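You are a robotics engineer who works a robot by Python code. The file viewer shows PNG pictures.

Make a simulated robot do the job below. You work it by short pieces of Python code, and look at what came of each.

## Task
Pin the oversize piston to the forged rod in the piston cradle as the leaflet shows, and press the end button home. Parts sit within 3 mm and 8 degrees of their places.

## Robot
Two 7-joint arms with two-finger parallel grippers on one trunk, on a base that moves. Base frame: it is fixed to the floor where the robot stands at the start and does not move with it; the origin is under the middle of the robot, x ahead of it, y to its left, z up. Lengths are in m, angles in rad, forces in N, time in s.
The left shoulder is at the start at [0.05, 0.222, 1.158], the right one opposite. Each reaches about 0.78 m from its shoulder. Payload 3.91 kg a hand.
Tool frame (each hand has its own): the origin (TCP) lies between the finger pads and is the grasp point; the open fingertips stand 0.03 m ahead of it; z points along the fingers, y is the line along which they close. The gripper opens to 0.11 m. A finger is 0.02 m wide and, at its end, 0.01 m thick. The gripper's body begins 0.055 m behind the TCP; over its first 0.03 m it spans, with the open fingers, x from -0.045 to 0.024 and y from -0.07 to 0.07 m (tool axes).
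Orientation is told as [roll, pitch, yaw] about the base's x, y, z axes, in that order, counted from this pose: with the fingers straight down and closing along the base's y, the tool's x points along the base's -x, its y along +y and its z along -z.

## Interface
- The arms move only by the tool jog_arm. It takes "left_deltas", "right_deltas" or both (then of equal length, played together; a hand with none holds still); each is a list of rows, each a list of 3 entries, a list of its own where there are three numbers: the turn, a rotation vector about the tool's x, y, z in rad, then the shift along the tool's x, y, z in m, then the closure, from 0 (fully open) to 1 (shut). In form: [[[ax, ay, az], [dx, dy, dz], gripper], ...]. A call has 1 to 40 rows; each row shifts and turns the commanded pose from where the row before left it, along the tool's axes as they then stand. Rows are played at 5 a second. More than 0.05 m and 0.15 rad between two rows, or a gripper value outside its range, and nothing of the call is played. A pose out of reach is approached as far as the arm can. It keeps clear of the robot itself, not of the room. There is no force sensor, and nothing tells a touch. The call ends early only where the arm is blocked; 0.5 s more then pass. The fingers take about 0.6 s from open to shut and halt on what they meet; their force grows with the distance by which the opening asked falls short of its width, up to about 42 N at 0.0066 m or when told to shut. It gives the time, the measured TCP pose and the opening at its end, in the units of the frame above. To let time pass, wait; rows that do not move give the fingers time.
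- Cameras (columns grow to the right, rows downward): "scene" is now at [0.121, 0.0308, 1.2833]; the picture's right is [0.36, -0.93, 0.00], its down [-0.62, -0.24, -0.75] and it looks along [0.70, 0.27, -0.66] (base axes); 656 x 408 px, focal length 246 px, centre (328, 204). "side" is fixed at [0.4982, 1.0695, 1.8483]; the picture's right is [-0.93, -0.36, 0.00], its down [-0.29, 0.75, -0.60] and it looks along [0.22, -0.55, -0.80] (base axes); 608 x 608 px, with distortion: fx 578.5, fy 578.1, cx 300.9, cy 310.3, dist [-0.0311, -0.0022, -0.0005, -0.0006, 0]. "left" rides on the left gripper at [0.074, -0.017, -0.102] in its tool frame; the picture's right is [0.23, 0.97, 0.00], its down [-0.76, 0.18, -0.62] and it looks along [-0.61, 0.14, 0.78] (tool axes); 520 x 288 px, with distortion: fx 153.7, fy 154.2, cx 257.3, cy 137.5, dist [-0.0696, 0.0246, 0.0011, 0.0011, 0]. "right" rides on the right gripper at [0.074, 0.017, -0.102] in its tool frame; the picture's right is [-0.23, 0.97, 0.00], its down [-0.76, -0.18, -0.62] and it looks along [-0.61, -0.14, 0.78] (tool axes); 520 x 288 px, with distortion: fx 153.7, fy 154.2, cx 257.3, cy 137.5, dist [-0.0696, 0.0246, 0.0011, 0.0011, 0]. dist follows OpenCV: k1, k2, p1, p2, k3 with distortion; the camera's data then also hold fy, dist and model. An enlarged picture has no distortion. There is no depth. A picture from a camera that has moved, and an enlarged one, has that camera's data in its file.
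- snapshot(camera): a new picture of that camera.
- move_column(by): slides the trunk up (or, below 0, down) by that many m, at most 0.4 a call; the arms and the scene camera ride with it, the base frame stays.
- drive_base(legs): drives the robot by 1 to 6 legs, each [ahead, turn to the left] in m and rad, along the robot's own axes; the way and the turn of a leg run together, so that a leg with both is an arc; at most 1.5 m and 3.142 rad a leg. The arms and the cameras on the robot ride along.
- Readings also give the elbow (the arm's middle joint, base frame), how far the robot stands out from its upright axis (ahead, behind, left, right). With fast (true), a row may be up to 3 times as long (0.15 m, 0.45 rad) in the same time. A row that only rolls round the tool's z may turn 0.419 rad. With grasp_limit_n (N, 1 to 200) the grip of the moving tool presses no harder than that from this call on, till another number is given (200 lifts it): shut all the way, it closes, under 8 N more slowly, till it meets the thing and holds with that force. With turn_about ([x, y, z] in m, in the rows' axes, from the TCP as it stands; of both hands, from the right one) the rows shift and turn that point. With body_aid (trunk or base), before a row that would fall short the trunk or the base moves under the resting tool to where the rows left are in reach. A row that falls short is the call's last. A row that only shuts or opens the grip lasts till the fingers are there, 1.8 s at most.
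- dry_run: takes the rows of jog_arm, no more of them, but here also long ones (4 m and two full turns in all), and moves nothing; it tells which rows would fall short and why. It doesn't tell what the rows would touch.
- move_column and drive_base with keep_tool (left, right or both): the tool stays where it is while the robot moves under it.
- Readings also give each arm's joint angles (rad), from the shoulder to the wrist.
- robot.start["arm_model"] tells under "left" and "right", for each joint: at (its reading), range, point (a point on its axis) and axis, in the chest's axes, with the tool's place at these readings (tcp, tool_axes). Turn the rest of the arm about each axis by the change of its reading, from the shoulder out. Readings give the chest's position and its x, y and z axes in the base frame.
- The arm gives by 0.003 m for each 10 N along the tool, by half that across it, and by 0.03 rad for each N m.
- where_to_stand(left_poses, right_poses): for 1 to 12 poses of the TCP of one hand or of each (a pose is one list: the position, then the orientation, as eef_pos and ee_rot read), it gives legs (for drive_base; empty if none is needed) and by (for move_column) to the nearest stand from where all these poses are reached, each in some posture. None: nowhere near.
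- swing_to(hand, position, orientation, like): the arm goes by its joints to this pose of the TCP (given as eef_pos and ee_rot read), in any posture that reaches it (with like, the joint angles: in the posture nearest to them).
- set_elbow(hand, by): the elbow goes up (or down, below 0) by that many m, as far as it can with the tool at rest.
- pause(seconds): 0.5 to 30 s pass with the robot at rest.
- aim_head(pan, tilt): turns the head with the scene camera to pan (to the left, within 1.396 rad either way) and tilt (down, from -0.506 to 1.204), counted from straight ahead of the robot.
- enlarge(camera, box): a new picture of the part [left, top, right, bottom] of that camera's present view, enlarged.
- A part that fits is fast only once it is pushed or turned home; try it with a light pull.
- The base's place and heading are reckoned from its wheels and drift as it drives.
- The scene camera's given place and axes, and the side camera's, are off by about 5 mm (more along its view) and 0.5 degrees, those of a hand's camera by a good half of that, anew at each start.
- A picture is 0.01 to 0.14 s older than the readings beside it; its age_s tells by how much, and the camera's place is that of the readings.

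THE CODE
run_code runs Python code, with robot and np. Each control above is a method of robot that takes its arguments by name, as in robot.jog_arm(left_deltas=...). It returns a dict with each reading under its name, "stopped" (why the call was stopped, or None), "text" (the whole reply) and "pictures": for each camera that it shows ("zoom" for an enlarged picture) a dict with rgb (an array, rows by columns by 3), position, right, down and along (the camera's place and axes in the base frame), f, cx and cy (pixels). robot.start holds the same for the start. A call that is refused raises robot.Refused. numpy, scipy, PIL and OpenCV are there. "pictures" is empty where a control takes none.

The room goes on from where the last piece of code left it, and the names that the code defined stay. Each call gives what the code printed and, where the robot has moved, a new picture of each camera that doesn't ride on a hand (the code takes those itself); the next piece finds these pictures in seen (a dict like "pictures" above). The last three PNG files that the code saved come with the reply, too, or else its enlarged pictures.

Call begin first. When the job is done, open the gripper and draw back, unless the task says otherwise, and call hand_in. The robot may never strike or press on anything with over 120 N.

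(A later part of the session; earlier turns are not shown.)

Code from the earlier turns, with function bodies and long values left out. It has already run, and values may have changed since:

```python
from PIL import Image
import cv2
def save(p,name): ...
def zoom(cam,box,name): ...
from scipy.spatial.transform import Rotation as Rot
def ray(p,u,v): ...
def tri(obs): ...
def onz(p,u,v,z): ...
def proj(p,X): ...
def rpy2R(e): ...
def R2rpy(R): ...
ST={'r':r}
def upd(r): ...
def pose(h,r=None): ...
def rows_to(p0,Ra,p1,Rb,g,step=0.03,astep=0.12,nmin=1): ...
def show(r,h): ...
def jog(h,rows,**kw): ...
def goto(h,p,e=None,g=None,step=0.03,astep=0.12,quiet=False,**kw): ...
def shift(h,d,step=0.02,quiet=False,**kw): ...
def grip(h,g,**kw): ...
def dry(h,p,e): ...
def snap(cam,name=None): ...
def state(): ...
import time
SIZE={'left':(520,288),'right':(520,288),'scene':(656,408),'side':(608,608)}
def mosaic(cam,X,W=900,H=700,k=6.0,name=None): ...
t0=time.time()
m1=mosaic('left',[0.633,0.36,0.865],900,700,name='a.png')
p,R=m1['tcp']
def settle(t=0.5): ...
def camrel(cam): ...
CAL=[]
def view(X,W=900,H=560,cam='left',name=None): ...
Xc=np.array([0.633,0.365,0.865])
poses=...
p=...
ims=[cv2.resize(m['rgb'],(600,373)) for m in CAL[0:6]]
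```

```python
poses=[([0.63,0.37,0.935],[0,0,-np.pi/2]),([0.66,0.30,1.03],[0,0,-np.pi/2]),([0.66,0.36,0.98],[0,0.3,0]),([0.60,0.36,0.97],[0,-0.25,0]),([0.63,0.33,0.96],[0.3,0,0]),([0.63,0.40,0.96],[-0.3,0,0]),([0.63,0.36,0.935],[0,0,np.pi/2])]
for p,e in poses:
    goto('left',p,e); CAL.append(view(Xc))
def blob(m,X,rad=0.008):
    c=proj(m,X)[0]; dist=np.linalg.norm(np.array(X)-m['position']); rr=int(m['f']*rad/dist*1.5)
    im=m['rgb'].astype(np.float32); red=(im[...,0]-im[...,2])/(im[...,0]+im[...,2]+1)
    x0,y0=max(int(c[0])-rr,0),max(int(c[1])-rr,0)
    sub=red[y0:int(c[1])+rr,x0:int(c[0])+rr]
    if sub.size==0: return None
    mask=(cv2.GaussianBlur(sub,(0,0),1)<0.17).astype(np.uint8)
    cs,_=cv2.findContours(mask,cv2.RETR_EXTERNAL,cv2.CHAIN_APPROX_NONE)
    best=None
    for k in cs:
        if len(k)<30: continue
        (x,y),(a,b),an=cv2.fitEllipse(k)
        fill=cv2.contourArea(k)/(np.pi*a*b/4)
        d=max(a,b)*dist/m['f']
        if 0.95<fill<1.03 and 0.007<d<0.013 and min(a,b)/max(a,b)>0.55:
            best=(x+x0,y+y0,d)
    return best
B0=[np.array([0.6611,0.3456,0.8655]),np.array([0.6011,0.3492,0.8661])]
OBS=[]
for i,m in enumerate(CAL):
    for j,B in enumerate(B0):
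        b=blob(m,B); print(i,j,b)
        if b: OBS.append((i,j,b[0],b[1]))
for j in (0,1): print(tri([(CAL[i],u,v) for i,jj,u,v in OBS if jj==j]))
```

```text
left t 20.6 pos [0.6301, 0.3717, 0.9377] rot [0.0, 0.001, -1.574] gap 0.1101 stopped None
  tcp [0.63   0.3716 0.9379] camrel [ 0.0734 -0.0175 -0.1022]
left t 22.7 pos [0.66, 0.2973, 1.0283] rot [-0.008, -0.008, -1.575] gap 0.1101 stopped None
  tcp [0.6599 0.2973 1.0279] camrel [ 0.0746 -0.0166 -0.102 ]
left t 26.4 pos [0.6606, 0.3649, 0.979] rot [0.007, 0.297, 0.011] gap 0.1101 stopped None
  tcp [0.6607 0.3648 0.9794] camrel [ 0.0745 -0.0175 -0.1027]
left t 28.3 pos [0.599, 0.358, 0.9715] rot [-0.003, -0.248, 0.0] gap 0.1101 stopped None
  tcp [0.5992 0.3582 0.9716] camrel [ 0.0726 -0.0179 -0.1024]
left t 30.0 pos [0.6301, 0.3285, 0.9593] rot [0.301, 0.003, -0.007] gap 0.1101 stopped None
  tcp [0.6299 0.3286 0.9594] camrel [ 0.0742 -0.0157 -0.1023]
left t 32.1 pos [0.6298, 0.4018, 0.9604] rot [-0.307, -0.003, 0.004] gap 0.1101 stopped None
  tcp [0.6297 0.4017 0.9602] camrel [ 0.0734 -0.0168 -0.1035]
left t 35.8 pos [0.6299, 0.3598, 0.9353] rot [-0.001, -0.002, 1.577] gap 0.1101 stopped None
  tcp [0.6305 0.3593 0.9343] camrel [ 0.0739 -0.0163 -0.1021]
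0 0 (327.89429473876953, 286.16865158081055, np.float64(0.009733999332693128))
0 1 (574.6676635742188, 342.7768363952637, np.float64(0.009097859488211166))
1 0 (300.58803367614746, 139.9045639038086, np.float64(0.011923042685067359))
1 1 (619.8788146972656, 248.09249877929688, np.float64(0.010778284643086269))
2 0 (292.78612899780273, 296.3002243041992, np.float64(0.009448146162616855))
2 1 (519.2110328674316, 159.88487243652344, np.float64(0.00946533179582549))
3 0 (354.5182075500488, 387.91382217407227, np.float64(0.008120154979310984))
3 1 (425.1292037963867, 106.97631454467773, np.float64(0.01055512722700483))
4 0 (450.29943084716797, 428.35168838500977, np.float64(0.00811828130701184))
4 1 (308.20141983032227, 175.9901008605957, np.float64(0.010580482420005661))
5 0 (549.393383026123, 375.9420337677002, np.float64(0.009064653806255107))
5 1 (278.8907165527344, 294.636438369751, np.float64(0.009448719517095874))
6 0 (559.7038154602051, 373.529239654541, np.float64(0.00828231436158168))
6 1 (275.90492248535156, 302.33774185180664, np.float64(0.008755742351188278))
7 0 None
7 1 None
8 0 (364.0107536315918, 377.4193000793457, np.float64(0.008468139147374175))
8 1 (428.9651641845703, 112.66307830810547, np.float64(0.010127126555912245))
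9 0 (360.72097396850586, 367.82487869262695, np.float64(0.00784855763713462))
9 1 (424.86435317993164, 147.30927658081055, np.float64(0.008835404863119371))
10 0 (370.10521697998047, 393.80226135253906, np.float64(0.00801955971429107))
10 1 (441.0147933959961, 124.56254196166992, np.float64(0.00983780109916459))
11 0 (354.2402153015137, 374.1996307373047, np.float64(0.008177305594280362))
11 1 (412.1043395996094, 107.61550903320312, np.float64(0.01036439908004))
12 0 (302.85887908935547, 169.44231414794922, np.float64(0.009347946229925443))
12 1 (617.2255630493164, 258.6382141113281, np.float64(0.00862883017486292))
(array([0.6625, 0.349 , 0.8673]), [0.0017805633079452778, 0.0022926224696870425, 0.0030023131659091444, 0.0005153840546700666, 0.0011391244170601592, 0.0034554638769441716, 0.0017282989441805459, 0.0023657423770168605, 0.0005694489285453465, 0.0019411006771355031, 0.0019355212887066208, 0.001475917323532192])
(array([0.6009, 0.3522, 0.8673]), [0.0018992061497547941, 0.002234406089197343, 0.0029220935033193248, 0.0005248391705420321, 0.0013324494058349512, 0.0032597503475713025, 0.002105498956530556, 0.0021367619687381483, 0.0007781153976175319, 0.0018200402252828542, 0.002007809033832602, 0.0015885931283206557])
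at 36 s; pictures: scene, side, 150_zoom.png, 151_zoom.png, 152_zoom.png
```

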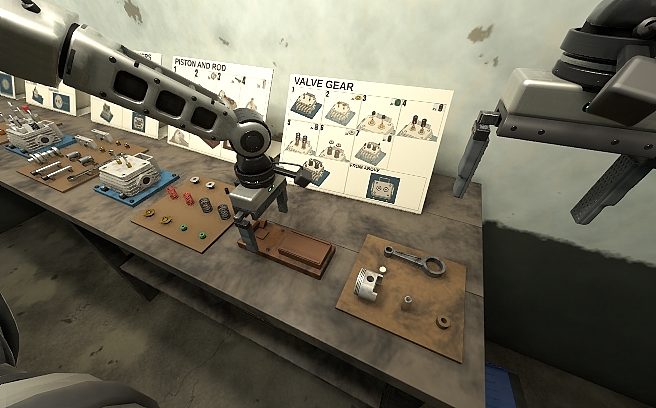

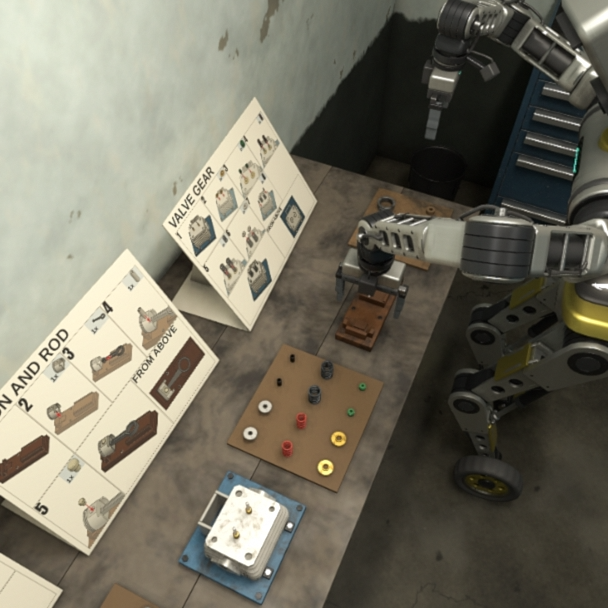

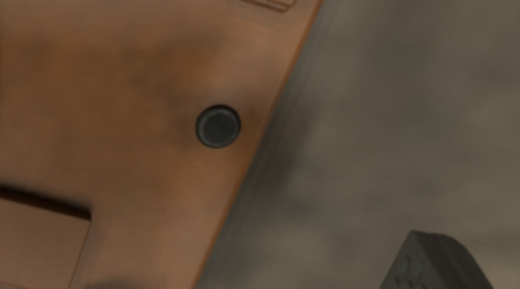

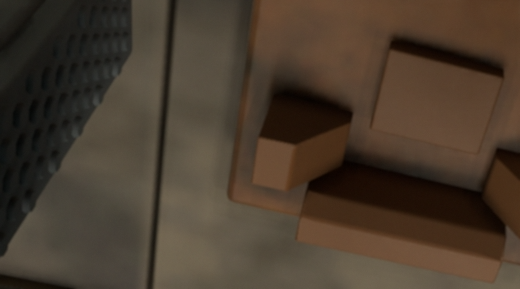

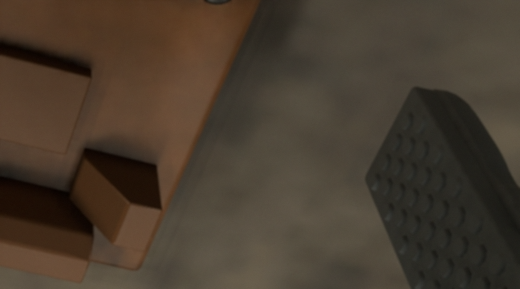

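```python
from scipy.optimize import least_squares
def camR(m): 
    M=np.array([m['right'],m['down'],m['along']],float).T
    U,_,V=np.linalg.svd(M); return U@V
# nominal mount
Rn={}; tn={'left':np.array([0.0737,-0.017,-0.1022]),'right':np.array([0.0737,0.017,-0.1022])}
Rn['left']=Rot.from_matrix([m['tcp'][1].T@camR(m) for m in CAL]).mean().as_matrix()
print(Rn['left'].T, np.mean([m['tcp'][1].T@(m['position']-m['tcp'][0]) for m in CAL],0))
def corrected(m,x,mode='cam'):
    if mode=='cam':
        Rc=camR(m); pc=np.array(m['position'],float)
    else:
        p,R=m['tcp']; Rc=R@Rn[m['cam']]; pc=p+R@tn[m['cam']]
    o=dict(m); o['position']=pc+Rc@x[:3]; R2=Rc@Rot.from_rotvec(x[3:6]).as_matrix()
    o['right'],o['down'],o['along']=R2.T
    return o
for mode in('cam','tcp'):
    def res(x):
        out=[]
        for i,j,u,v in OBS:
            o=corrected(CAL[i],x,mode); X=x[6+3*j:9+3*j]
            out+=list((proj(o,X)[0]-[u,v])*np.linalg.norm(X-o['position'])/o['f']*1000)
        return np.r_[out,x[:3]/0.003*0.3,x[3:6]/0.005*0.3]
    s=least_squares(res,np.r_[np.zeros(6),B0[0],B0[1]],x_scale=0.001)
    print(mode,s.x,np.sqrt(np.mean(s.fun[:-6]**2))); print(s.fun[:-6].reshape(-1,4))
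    if mode=='cam': xcal=s.x.copy(); print('sd',np.sqrt(np.diag(np.linalg.inv(s.jac.T@s.jac)))*0.3)
```

```text
[[ 0.2271  0.9739  0.0001]
 [-0.7618  0.1777 -0.6229]
 [-0.6067  0.1414  0.7823]] [ 0.0734 -0.0171 -0.1029]
cam [ 0.0015  0.0037  0.0008  0.005  -0.0046  0.013   0.6617  0.3499  0.8728
  0.6016  0.3538  0.873 ] 0.5930717858866474
[[ 0.0979  0.3412 -0.1086  0.2611]
 [ 0.0872  0.0738 -0.0785  0.041 ]
 [ 1.2769 -0.514   1.0587 -0.356 ]
 [-0.4937 -0.1928 -0.3757 -0.331 ]
 [ 0.4448 -1.3896  0.6179 -1.6857]
 [ 0.9219  0.4561  0.8157  0.3464]
 [ 0.4721  0.0148  0.5454  0.1923]
 [-0.7885  0.3367 -0.7388  0.1934]
 [-0.351   0.3462 -0.1957  0.339 ]
 [-0.6867  0.0827 -0.6669 -0.0723]
 [-0.6982 -0.0891 -0.8468  0.1638]
 [-0.2462  0.7456 -0.1069  0.8481]]
sd [0.0006 0.0006 0.0007 0.0027 0.0028 0.0026 0.0002 0.0001 0.0004 0.0001
 0.0001 0.0004]
tcp [ 0.002   0.0006  0.006   0.0008 -0.003  -0.0058  0.6619  0.3505  0.8697
  0.6027  0.3533  0.8694] 0.46100785592456645
[[ 0.1285  0.198   0.102   0.207 ]
 [-0.2773 -0.0757  0.0438  0.0453]
 [ 0.7471 -0.4983  0.2533 -0.1897]
 [-0.4296  0.6679 -0.4758  0.7805]
 [-0.4927 -0.3896 -0.527  -0.5738]
 [ 0.7254 -0.3363  0.4172 -0.7377]
 [-0.0267  0.2841  0.2025 -0.0079]
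 [-0.9844 -0.2205 -0.9456 -0.3574]
 [-0.4392  0.0824 -0.7405  0.1779]
 [ 0.6129 -0.2376  0.3962 -0.2789]
 [ 0.5191  0.5349  0.5321  0.7075]
 [ 0.2535  0.1241  0.4727  0.1509]]
at 36 s; pictures: none, as the robot has not moved
```

```python
goto('left',[0.63,0.30,0.97],[0,0,np.pi/2])
FING=[]
for g in (0.0,0.5,0.82,1.0):
    grip('left',g); r=settle()
    p,R=pose('left')
    m=mosaic('left',p+R@[0,0,0.02],1100,500); m['gap']=r['left_finger_gap']; FING.append(m)
Image.fromarray(np.vstack([FING[0]['rgb'],FING[1]['rgb']])).save('a.png')
Image.fromarray(np.vstack([FING[2]['rgb'],FING[3]['rgb']])).save('b.png')
grip('left',0)
```

```text
left t 37.3 pos [0.6287, 0.3007, 0.9718] rot [0.0, -0.002, 1.574] gap 0.1101 stopped None
left t 37.5 pos [0.6289, 0.3004, 0.9717] rot [0.0, -0.002, 1.574] gap 0.1101 stopped None
left t 38.8 pos [0.6288, 0.3006, 0.9718] rot [-0.002, -0.002, 1.574] gap 0.0554 stopped None
left t 39.9 pos [0.6288, 0.3006, 0.9718] rot [-0.002, -0.002, 1.574] gap 0.0202 stopped None
left t 41.0 pos [0.6288, 0.3006, 0.9718] rot [-0.002, -0.002, 1.574] gap 0.0 stopped None
left t 42.5 pos [0.6288, 0.3006, 0.9718] rot [-0.002, -0.002, 1.574] gap 0.1098 stopped None
at 43 s; pictures: scene, side, a.png, b.png
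```

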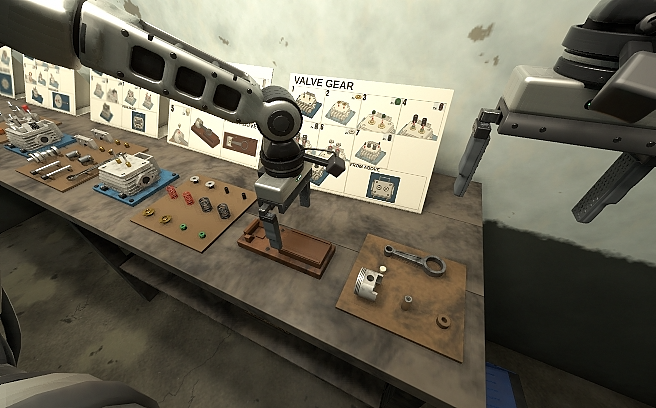

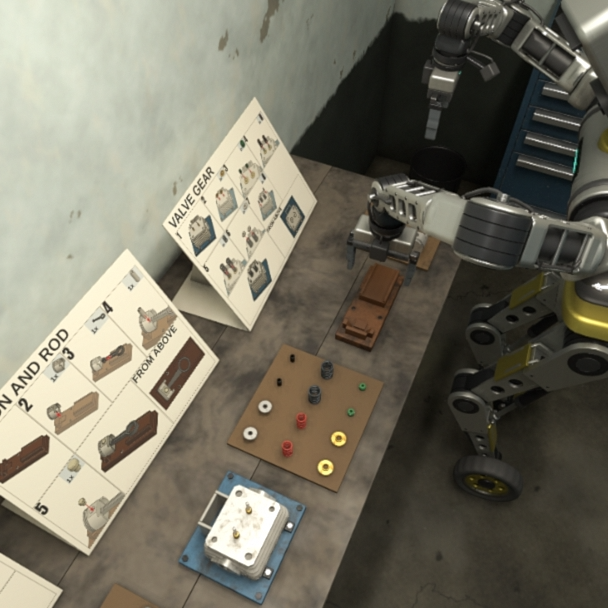

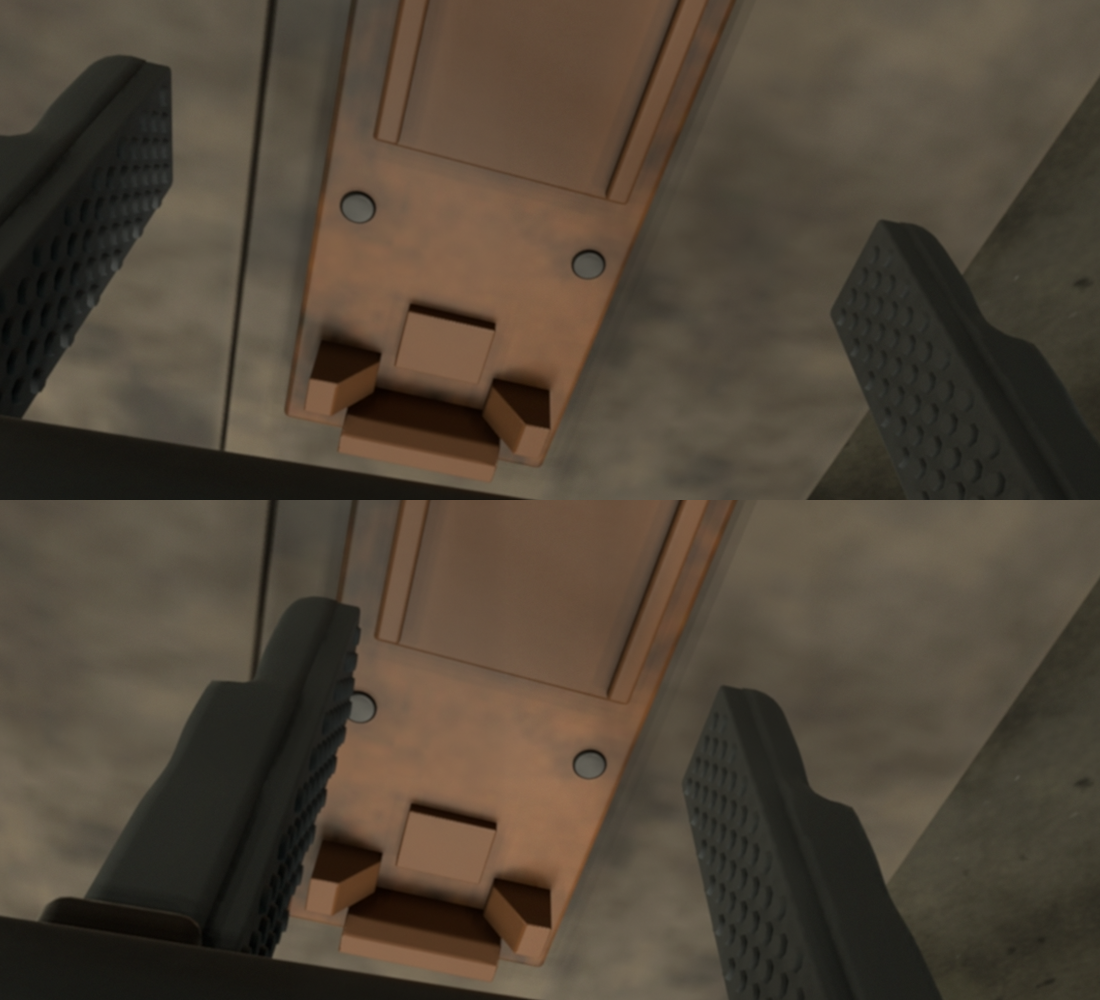

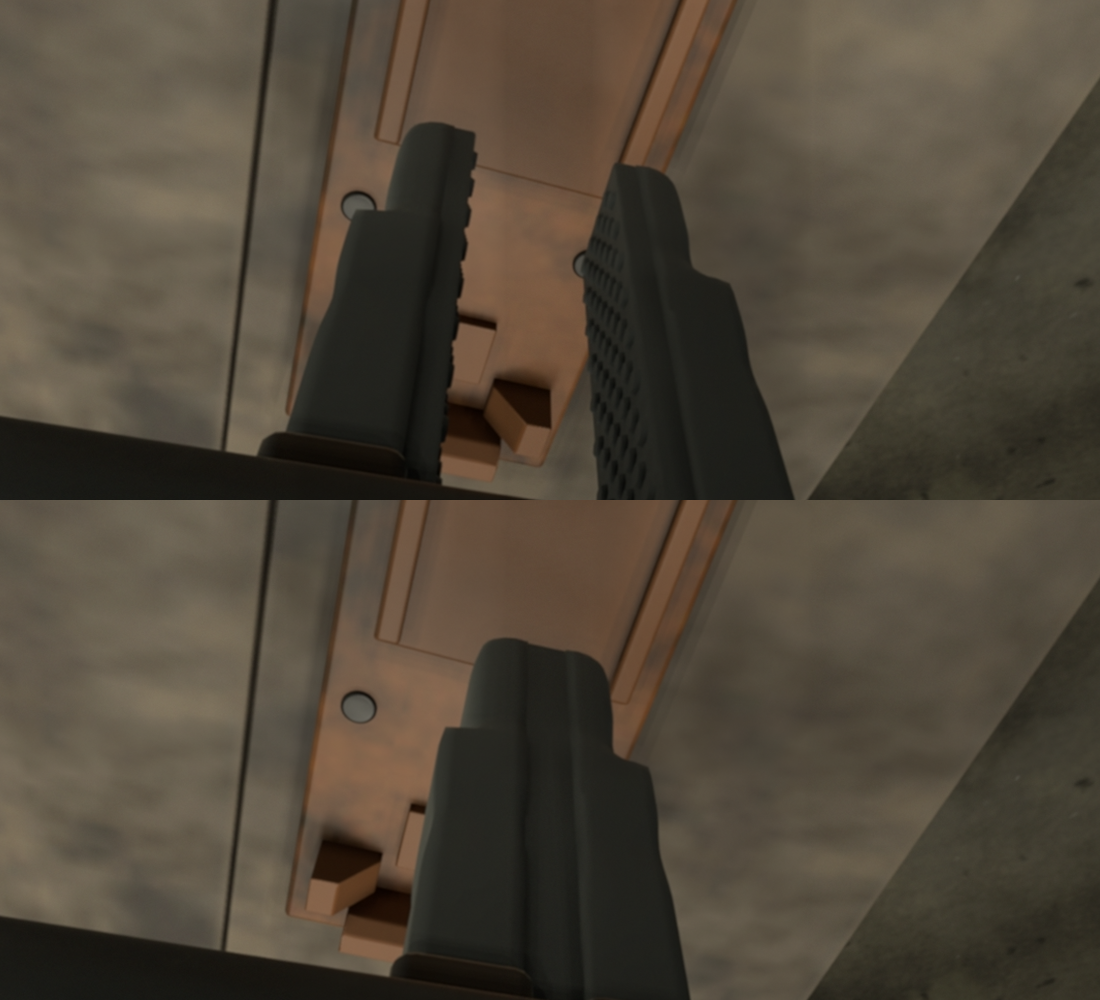

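```python
def toolpose(m):
    # tool pose: mean of TCP reading and the pose implied by the camera data
    p,R=m['tcp']; cam=m['cam']
    R2=camR(m)@Rn[cam].T; p2=np.array(m['position'])-R2@tn[cam]
    Rm=Rot.from_matrix([R,R2]).mean().as_matrix()
    return (p+p2)/2,Rm
def withmount(m,x,tp=None):
    p,R=tp if tp is not None else toolpose(m); cam=m['cam']
    o=dict(m); o['position']=p+R@(tn[cam]+x[:3]); R2=R@Rn[cam]@Rot.from_rotvec(x[3:6]).as_matrix()
    o['right'],o['down'],o['along']=R2.T; o['tool']=(p,R)
    return o
FO=[(0,1,-1,171,67),(0,1,1,881,220),(0,-1,-1,172,184),(0,-1,1,831,315),(1,1,-1,359,107),(1,1,1,723,186),(1,-1,1,682,286),(2,1,-1,475,132),(2,1,1,617,163)]
I0=(np.zeros(3),np.eye(3))
# mosaics of the fingers were centred from noisy data, but f,cx,cy are exact
def res(x):
    out=[]
    for i,j,u,v in OBS:
        o=withmount(CAL[i],x); X=x[6+3*j:9+3*j]
        out+=list((proj(o,X)[0]-[u,v])*np.linalg.norm(X-o['position'])/o['f']/0.0006)
    w,e,zt=x[12:15]
    for i,sx,sy,u,v in FO:
        o=withmount(FING[i],x,I0); X=np.array([sx*w,sy*(FING[i]['gap']/2+e),zt])
        out+=list((proj(o,X)[0]-[u,v])*np.linalg.norm(X-o['position'])/o['f']/0.00025)
    out+=[(np.linalg.norm(x[6:9]-x[9:12])-0.06)/0.002,(x[8]-x[11])/0.0001]
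    return np.r_[out,x[:3]/0.003,x[3:6]/0.006,(w-0.01)/0.001,e/0.001,(zt-0.03)/0.001]
s=least_squares(res,np.r_[np.zeros(6),B0[0],B0[1],0.01,0,0.03],x_scale=0.001)
print(s.x); print('sd',np.sqrt(np.diag(np.linalg.inv(s.jac.T@s.jac))))
print(s.fun[:48].reshape(-1,4)*0.6); print(s.fun[48:66].reshape(-1,2)*0.25); print(s.fun[66:])
XM={'left':s.x[:6].copy()}; BOLT=[s.x[6:9].copy(),s.x[9:12].copy()]
```

```text
[-0.0024  0.0009  0.001  -0.0017  0.0036  0.0012  0.6621  0.3503  0.871
  0.602   0.3533  0.871   0.0098  0.001   0.0294]
sd [0.0006 0.0004 0.0009 0.0032 0.0026 0.0015 0.0002 0.0002 0.0006 0.0002
 0.0002 0.0006 0.0001 0.0002 0.0007]
[[-0.0556  0.0859 -0.0396  0.0702]
 [ 0.229   0.2993  0.3182  0.3799]
 [ 1.0291 -0.6952  0.8623 -0.5081]
 [-0.4061  0.3149 -0.2914  0.3433]
 [ 0.0995 -0.7624  0.2025 -0.9188]
 [ 1.0158  0.2538  0.8061  0.059 ]
 [ 0.3692  0.0954  0.5557  0.178 ]
 [-0.9284  0.1408 -0.9113 -0.1081]
 [-0.499   0.0734 -0.451   0.2307]
 [-0.1218 -0.0821 -0.1316 -0.0803]
 [ 0.0377  0.2197  0.0581  0.4125]
 [ 0.1989  0.4999  0.3646  0.5142]]
[[-0.2402 -0.0418]
 [-0.007  -0.0623]
 [-0.1197  0.1253]
 [-0.1298 -0.0867]
 [ 0.077   0.0636]
 [-0.0246 -0.0823]
 [ 0.1534 -0.114 ]
 [ 0.0741  0.077 ]
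 [-0.183  -0.054 ]]
[ 0.0679  0.0251 -0.796   0.3124  0.3203 -0.2789  0.5925  0.1988 -0.2121
  0.9934 -0.5935]
at 43 s; pictures: none, as the robot has not moved
```

```python
def cal(m): return withmount(m,XM[m['cam']])
def snapto(m,obs):
    # shift the camera so that known points fall where they are seen
    def f(t):
        o=dict(m); o['position']=m['position']+t
        return np.r_[np.concatenate([(proj(o,X)[0]-uv)*np.linalg.norm(X-o['position'])/o['f']/0.0001 for X,uv in obs]),t/0.0006]
    t=least_squares(f,np.zeros(3),x_scale=0.001).x
    o=dict(m); o['position']=m['position']+t
    if 'tool' in m: o['tool']=(m['tool'][0]+t,m['tool'][1])
    o['snap']=t
    return o
def snapb(m):
    obs=[]
    for B in BOLT:
        b=blob(m,B)
        if b: obs.append((B,np.array(b[:2])))
    return snapto(m,obs) if obs else m
CC=[snapb(cal(m)) for m in CAL]
O=(BOLT[0]+BOLT[1])/2; TH=np.arctan2(*(BOLT[0]-BOLT[1])[[1,0]]); print(O,TH)
RC=Rot.from_euler('z',TH).as_matrix()
def toC(X): return (np.array(X)-O)@RC*1000
def frC(c): return O+np.array(c,float)@RC.T/1000
def bright(im,g=1.6): return np.clip(im.astype(float)*g,0,255).astype(np.uint8)
Image.fromarray(bright(np.vstack([CC[3]['rgb'],CC[4]['rgb']]))).save('a.png')
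Image.fromarray(bright(np.vstack([CC[12]['rgb'],CC[2]['rgb']]))).save('b.png')
Image.fromarray(bright(np.vstack([CC[5]['rgb'],CC[9]['rgb']]))).save('c.png')
```

```text
[0.6321 0.3518 0.871 ] -0.051027517066512096
at 43 s; pictures: a.png, b.png, c.png
```

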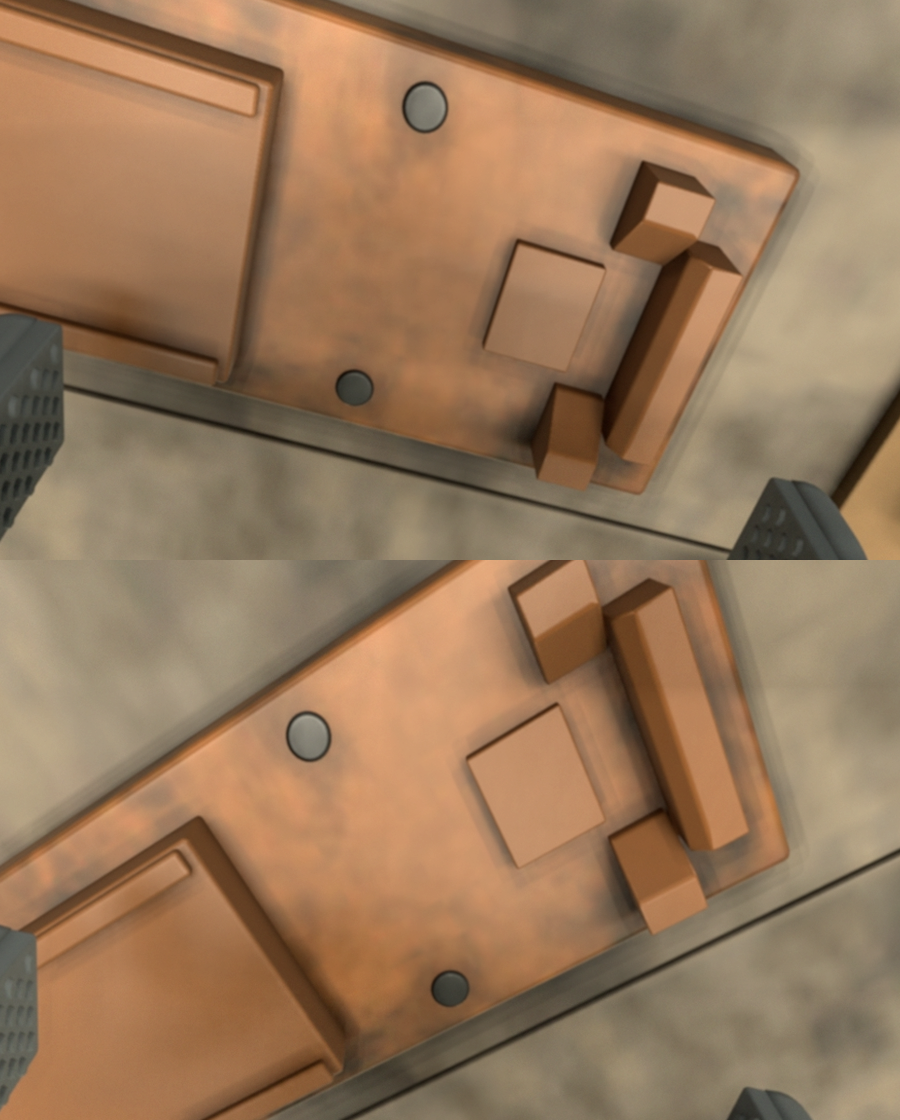

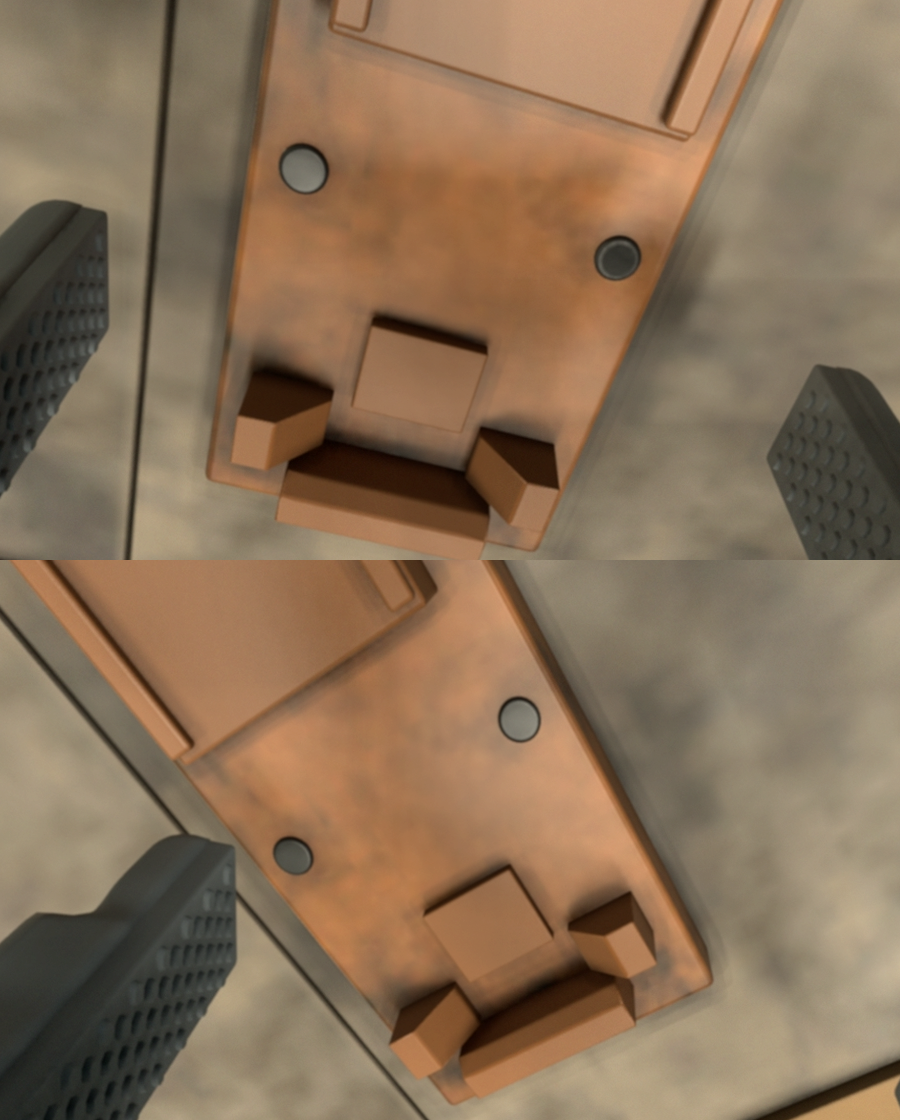

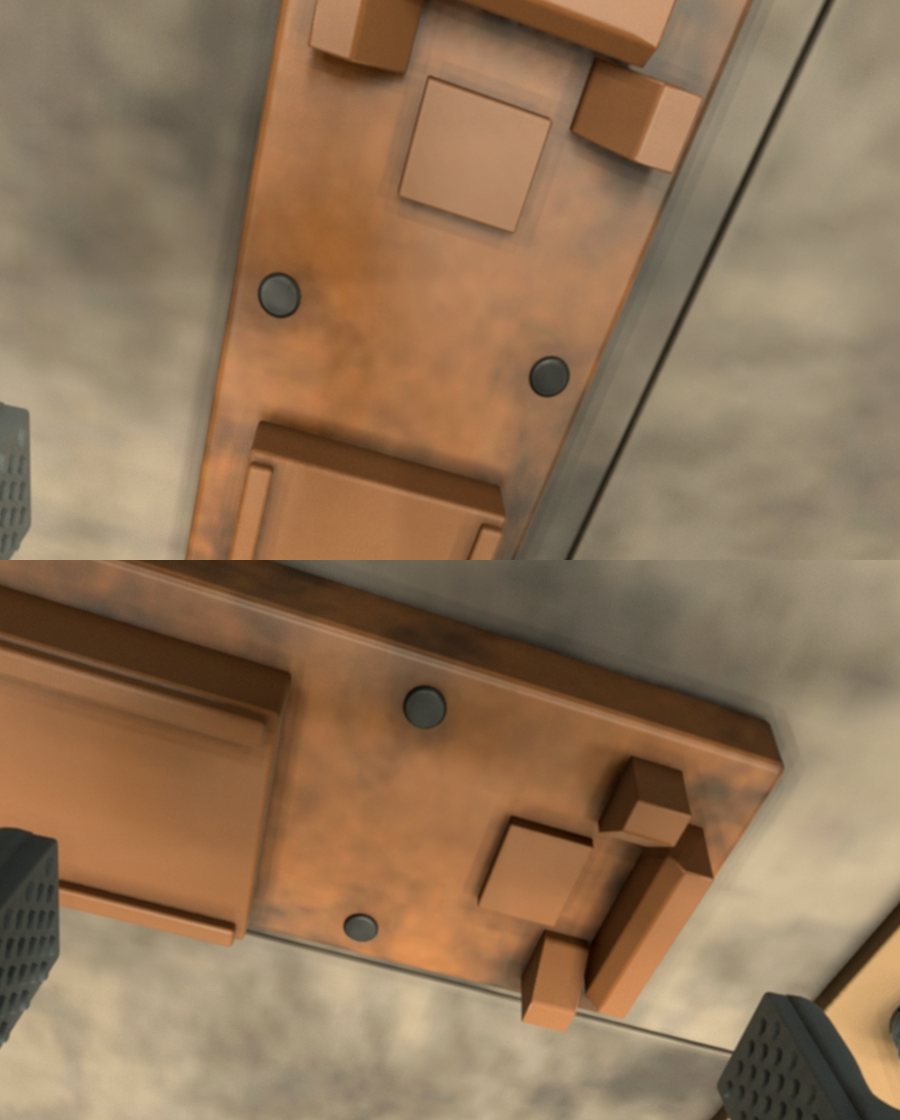

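```python
H=560
F={
'pad near(-u) -v':[(3,519,243),(4,467,760-H),(12,486,354),(2,510,872-H),(5,399,196),(9,512,823-H)],
'pad near +v':[(3,605,268),(4,557,705-H),(12,461,431),(2,553,936-H),(5,429,77),(9,593,847-H)],
'pad far -v':[(3,485,346),(4,519,867-H),(12,372,324),(2,425,916-H),(5,513,232),(9,480,905-H)],
'pad far +v':[(3,565,371),(4,604,819-H),(12,353,403),(2,469,981-H),(5,552,121),(9,555,926-H)],
'V near top in -v':[(3,643,219),(4,534,637-H),(12,527,483),(2,607,935-H),(5,350,58),(9,623,829-H)],
'V near top in +v':[(3,697,235),(4,594,602-H),(12,509,523),(2,627,979-H),(9,674,844-H)],
'V far top in -v':[(3,548,451),(4,639,901-H),(12,273,423),(2,415,1030-H),(5,635,160),(9,532,995-H)],
'V far top in +v':[(3,596,463),(4,692,871-H),(12,268,470),(2,439,1070-H),(5,664,86),(9,577,1007-H)],
'V near low in -v':[(3,611,245),(4,549,683-H),(12,482,429),(2,569,931-H),(5,404,72),(9,602,831-H)],
'V far low in -v':[(3,557,385),(4,610,839-H),(12,332,392),(2,453,984-H),(5,572,129),(9,546,932-H)],
'stop top near back':[(3,740,276),(4,671,586-H),(9,712,879-H)],
'stop top near front':[(3,710,267),(4,634,610-H),(9,685,871-H),(12,484,541)],
'stop cham near':[(3,687,255),(4,616,622-H),(9,670,853-H),(12,489,515)],
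'stop top far back':[(3,644,464),(4,748,832-H),(9,625,1018-H)],
'stop top far front':[(3,620,457),(4,712,851-H),(12,277,519),(5,655,48),(9,601,1012-H)],
'stop cham far':[(3,607,443),(4,692,848-H),(12,279,494),(5,643,65),(9,586,993-H)],
'rail near in +v':[(3,255,115),(4,192,874-H),(12,668,122),(2,397,609-H),(5,271,467),(9,262,749-H)],
'rail far in +v':[(3,217,365),(4,323,1066-H),(12,366,27),(2,190,746-H),(5,481,528),(9,235,931-H)],
'slide near corner':[(3,269,84),(4,186,838-H),(12,690,139),(2,424,603-H),(5,251,450),(9,278,712-H)],
'slide far corner':[(3,226,383),(4,342,1071-H),(12,332,29),(2,188,765-H),(5,505,519),(9,243,938-H)],
'slide near foot':[(3,283,70),(4,202,817-H),(2,437,591-H),(5,261,421),(9,290,674-H)],
}
for k,o in F.items():
    X,e=tri([(CC[i],u,v) for i,u,v in o]); print(k.ljust(22),np.round(toC(X),1),np.round(np.array(e)*1000,1))
```

```text
pad near(-u) -v        [-11.8  25.3   2.9] [0.1 0.1 0.2 0.6 0.5 0.3]
pad near +v            [-11.9  44.5   2.7] [0.  0.1 0.1 0.3 0.1 0.3]
pad far -v             [11.6 25.4  2.6] [0.4 0.3 0.3 0.2 0.4 0.4]
pad far +v             [11.8 44.6  2.8] [0.1 0.2 0.5 0.1 0.2 0.6]
V near top in -v       [-26.   44.3  15.9] [0.2 0.1 0.1 0.5 0.2 0.1]
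V near top in +v       [-25.8  55.5  16.2] [0.3 0.4 0.2 0.6 0.3]
V far top in -v        [25.9 44.4 14.7] [0.3 0.1 0.6 0.2 0.5 0.7]
V far top in +v        [25.4 55.7 15.8] [0.1 0.7 0.2 1.2 0.5 1. ]
V near low in -v       [-16.2  44.3   2.2] [0.5 0.3 1.  0.8 0.4 0.8]
V far low in -v        [16.4 44.4  0.5] [0.4 0.2 0.3 0.3 0.2 0.3]
stop top near back     [-21.8  66.5  17.8] [0.2 0.2 0.1]
stop top near front    [-21.7  60.2  17.7] [0.3 0.2 0.1 0.2]
stop cham near         [-21.4  57.2  12.6] [0.8 0.8 0.4 0.4]
stop top far back      [22.  66.6 17.6] [0.9 0.2 0.8]
stop top far front     [20.3 59.6 22. ] [1.5 0.4 2.7 0.2 1.5]
stop cham far          [20.6 57.1 16.4] [1.2 0.5 3.4 0.3 1.9]
rail near in +v        [-23.7 -29.4  18.8] [0.1 0.5 0.7 0.9 0.5 0.8]
rail far in +v         [ 23.6 -29.5  19.4] [0.4 0.7 0.7 0.2 0.4 0.5]
slide near corner      [-28.7 -27.7  15.5] [0.4 0.4 0.4 0.2 0.1 0.3]
slide far corner       [ 28.4 -27.4  16.2] [0.5 0.5 0.4 0.5 0.2 0.3]
slide near foot        [-28.4 -27.4  -0.2] [0.2 0.4 0.2 0.2 0.1]
at 43 s; pictures: none, as the robot has not moved
```

```python
goto('right',[0.56,-0.22,1.12],[0,0,0])
goto('left',[0.61,0.20,0.99],[0,0,np.pi/2])
TV=[]
def cview(X,W=900,H=560,cam='left',name=None):
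    settle(); m=mosaic(cam,X,W,H); m=cal(m) if cam in XM else m
    if name: Image.fromarray(bright(m['rgb'],1.4)).save(name)
    return m
goto('left',[0.60,0.11,0.98],[0,0,np.pi/2]); TV.append(cview([0.62,0.10,0.88],1200,800,name='a.png'))
goto('left',[0.64,0.10,0.98],[0,0,0]); TV.append(cview([0.62,0.08,0.88],1200,900,name='b.png'))
goto('left',[0.62,0.11,0.98],[0,0,-np.pi/2]); TV.append(cview([0.63,0.10,0.88],1200,900,name='c.png'))
```

```text
right t 44.7 pos [0.5596, -0.2196, 1.1183] rot [0.004, 0.0, 0.003] gap 0.1104 stopped None
left t 46.1 pos [0.6096, 0.1986, 0.9872] rot [0.0, -0.005, 1.569] gap 0.1098 stopped None
left t 46.6 pos [0.6099, 0.1945, 0.9872] rot [-0.002, -0.005, 1.569] gap 0.1098 stopped None
left t 47.6 pos [0.6095, 0.1947, 0.9871] rot [-0.006, 0.004, 1.54] gap 0.1098 stopped None
left t 48.7 pos [0.6088, 0.193, 0.9878] rot [-0.003, 0.003, 1.419] gap 0.1098 stopped None
at 49 s; pictures: scene, side, a.png, b.png, c.png
```

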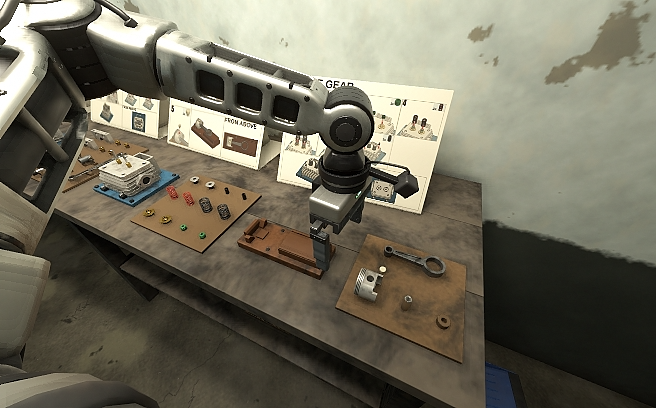

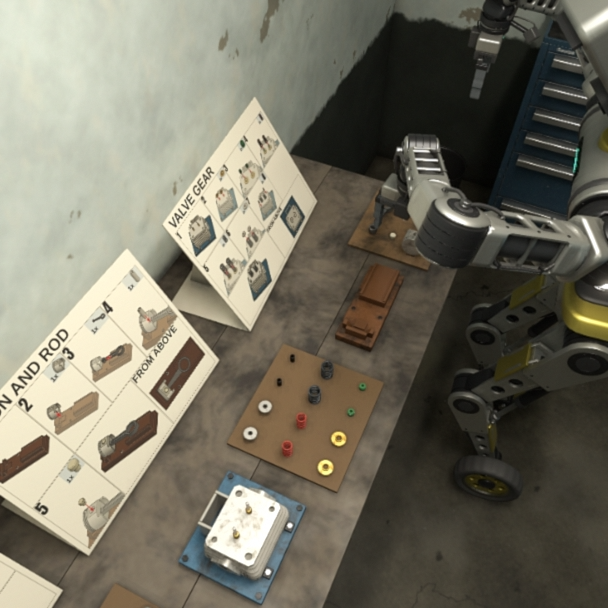

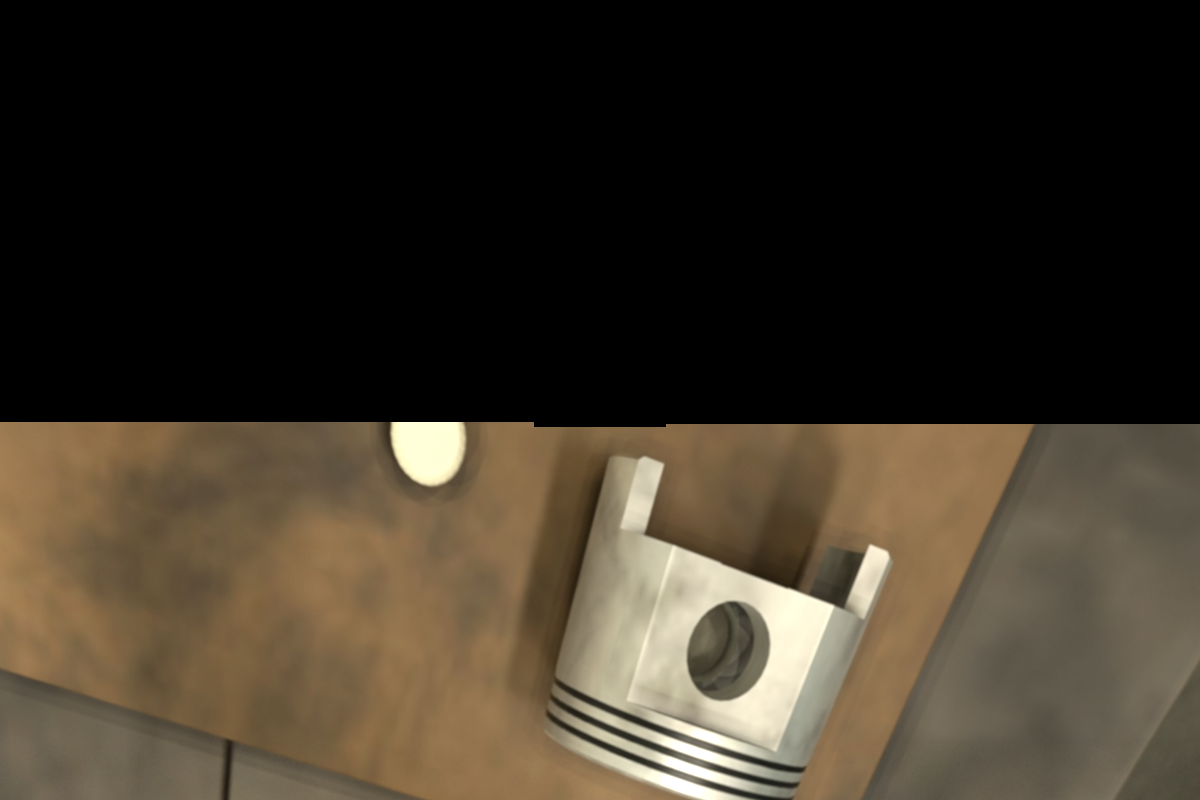

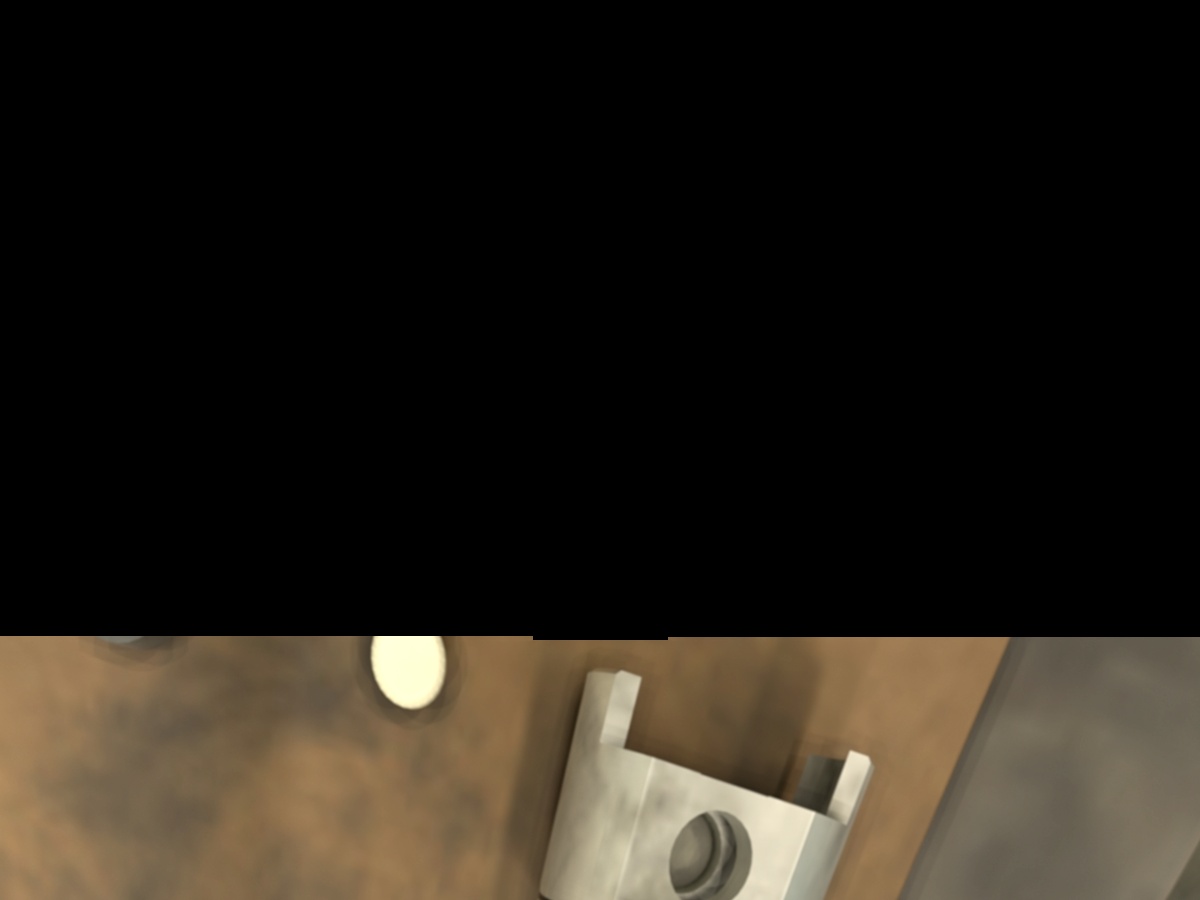

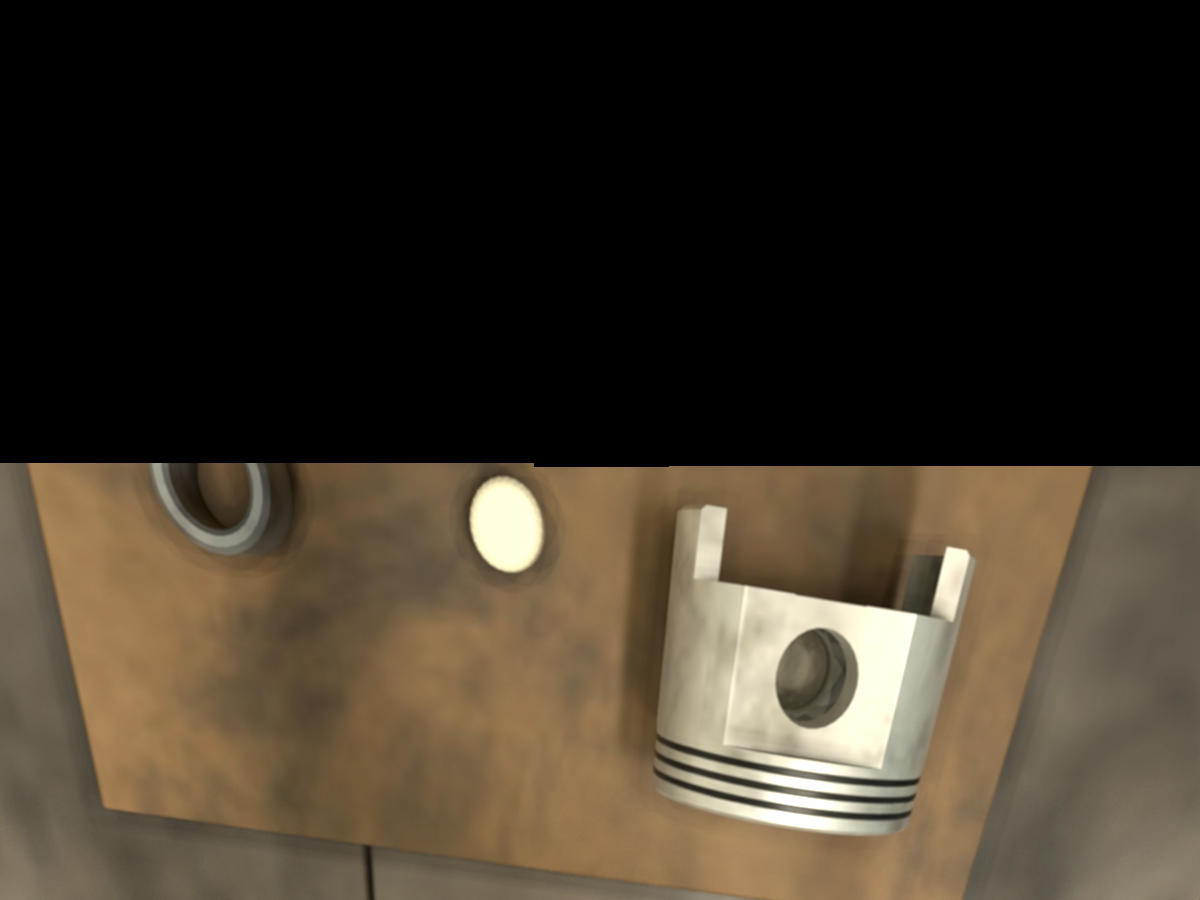

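```python
r=settle(); print(r['text'])
dry('left',[0.60,0.11,0.98],[0,0,np.pi/2])
dry('left',[0.68,0.02,0.92],[0,0,np.pi/2])
```

```text
time: 49.7
left_eef_pos: [0.6089, 0.1928, 0.988]
left_ee_rot: [-0.003, 0.003, 1.421]
left_finger_gap: 0.1098
left_joint angles: [-1.162, 2.562, 1.162, 1.97, 1.824, -1.281, 2.691]
left_elbow: [0.5076, 0.4533, 1.2541]
right_eef_pos: [0.5597, -0.2195, 1.1184]
right_ee_rot: [0.004, 0.002, 0.003]
right_finger_gap: 0.1104
right_joint angles: [1.936, 1.26, -1.431, 2.077, -1.216, 1.932, -2.243]
right_elbow: [0.379, -0.4195, 1.2018]
trunk travel left (down, up): [-0.4, 0.082]
robot x, y, heading: [0.222, 0.0825, 0.01]
stands out: [0.46, 0.293, 0.437, 0.564]
chest position: [0.2219, 0.0799, 1.1582]
chest axes: [[0.9999, 0.0121, 0.0], [-0.0121, 0.9999, 0.0], [0.0, 0.0, 1.0]]
head pan, tilt: [0.363, 0.724]
left hand would fall short: row 1, 2 (row 1: joint 1, 2 at its end (1 is at the shoulder); short by 0.041 m and 0.07 rad; another posture of the arm reaches the last pose; with body_aid the robot looks for a place from which the rows are in reach)
left hand would fall short: row 1, 2, 3, 4, 5 (row 1: joint 1, 2 at its end (1 is at the shoulder); short by 0.039 m and 0.035 rad; another posture of the arm reaches the last pose; with body_aid the robot looks for a place from which the rows are in reach)
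at 50 s; pictures: scene, side
```

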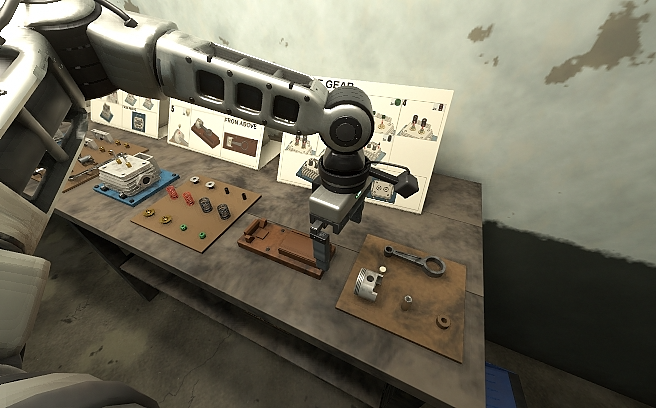

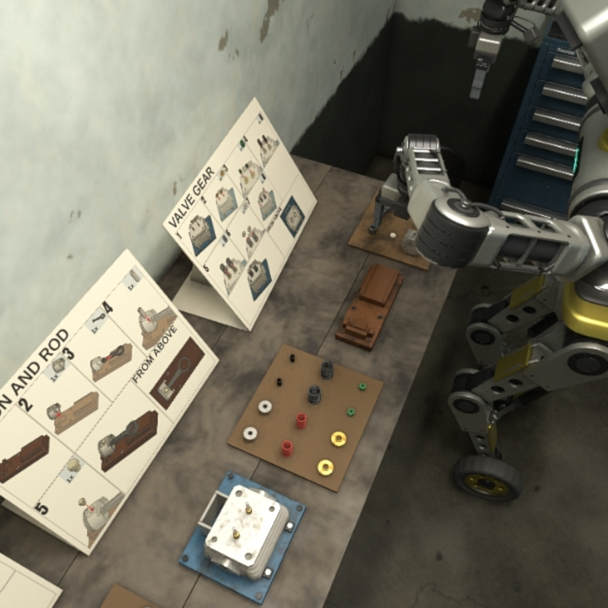

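```python
AM=robot.start['arm_model']
def chest(r=None):
    r=r or ST['r']; return np.array(r['chest position'],float),np.array(r['chest axes'],float).T
def fk(h,q,ch=None,full=False):
    a=AM[h]; R=np.eye(3); t=np.zeros(3); pts=[]
    for i in range(7):
        P=np.array(a['point'][i]); ax=np.array(a['axis'][i]); ax=ax/np.linalg.norm(ax)
        Ri=Rot.from_rotvec(ax*(q[i]-a['at'][i])).as_matrix()
        pts.append(R@P+t)
        t=t+R@(P-Ri@P); R=R@Ri
    cp,cR=ch or chest()
    p=cp+cR@(R@np.array(a['tcp'])+t); Rt=cR@R@np.array(a['tool_axes']).T
    return (p,Rt,[cp+cR@x for x in pts]) if full else (p,Rt)
print(fk('left',ST['r']['left_joint angles'])[0],R2rpy(fk('left',ST['r']['left_joint angles'])[1]),pose('left')[0])
def ik(h,p,R,q0,wc=0.01):
    rg=np.array(AM[h]['range']); mid=rg.mean(1); half=(rg[:,1]-rg[:,0])/2
    def f(q):
        pp,RR=fk(h,q); return np.r_[(pp-p)*10,Rot.from_matrix(RR@R.T).as_rotvec()*2,wc*((q-mid)/half)**3]
    s=least_squares(f,np.clip(q0,rg[:,0]+1e-3,rg[:,1]-1e-3),bounds=(rg[:,0],rg[:,1]))
    return s.x,np.linalg.norm(s.fun[:6]),np.min(np.minimum(s.x-rg[:,0],rg[:,1]-s.x))
rng=np.random.default_rng(0); rg=np.array(AM['left']['range'])
for p in ([0.61,0.20,1.0],[0.685,0.02,0.89],[0.63,0.385,0.93]):
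    sols=[]
    for k in range(25):
        q,e,mg=ik('left',np.array(p),rpy2R([0,0,0]),rng.uniform(rg[:,0],rg[:,1]))
        if e<0.005 and all(np.abs(q-s_).max()>0.3 for s_ in sols): sols.append(q); print(p,np.round(q,2),round(mg,2),'elbow',fk('left',q,full=True)[2][3])
```

```text
[0.6094 0.1928 0.9878] [-0.0039  0.0032  1.4192] [0.6089 0.1928 0.988 ]
[0.61, 0.2, 1.0] [-1.07  2.57  1.09  1.97 -1.24  1.25 -1.92] 0.0 elbow [0.4992 0.4528 1.2747]
[0.61, 0.2, 1.0] [ 1.84  0.64 -1.78  1.97 -1.39  1.45 -1.86] 0.54 elbow [0.5091 0.4687 1.2207]
[0.61, 0.2, 1.0] [ 1.81  0.65 -1.74  1.97  1.74 -1.48  1.28] 0.53 elbow [0.51   0.4698 1.2138]
[0.61, 0.2, 1.0] [-1.07  2.57  1.09  1.97  1.9  -1.25  1.23] 0.0 elbow [0.4991 0.4528 1.2749]
[0.685, 0.02, 0.89] [ 1.44 -0.02 -1.66  1.18  1.48 -1.45  1.2 ] 0.38 elbow [0.5639 0.2794 1.1178]
[0.685, 0.02, 0.89] [ 1.49 -0.03 -1.74  1.18 -1.58  1.39 -1.94] 0.37 elbow [0.5653 0.2776 1.1317]
[0.63, 0.385, 0.93] [ 1.53  1.14 -1.65  1.91 -1.63  1.47 -2.39] 0.54 elbow [0.4078 0.5667 1.1507]
[0.63, 0.385, 0.93] [ 1.48  1.14 -1.59  1.91  1.5  -1.49  0.75] 0.52 elbow [0.4071 0.5669 1.1448]
[0.63, 0.385, 0.93] [ 2.23 -0.34  2.57  1.91  1.03  0.78  2.12] 0.0 elbow [0.5057 0.2151 1.3176]
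[0.63, 0.385, 0.93] [ 2.22 -0.35  2.56  1.91 -2.1  -0.79 -1.03] 0.01 elbow [0.506  0.2129 1.3159]
[0.63, 0.385, 0.93] [-0.89  2.25  0.53  1.91  1.85 -1.01  0.7 ] 0.26 elbow [0.4286 0.5297 1.268 ]
at 50 s; pictures: none, as the robot has not moved
```

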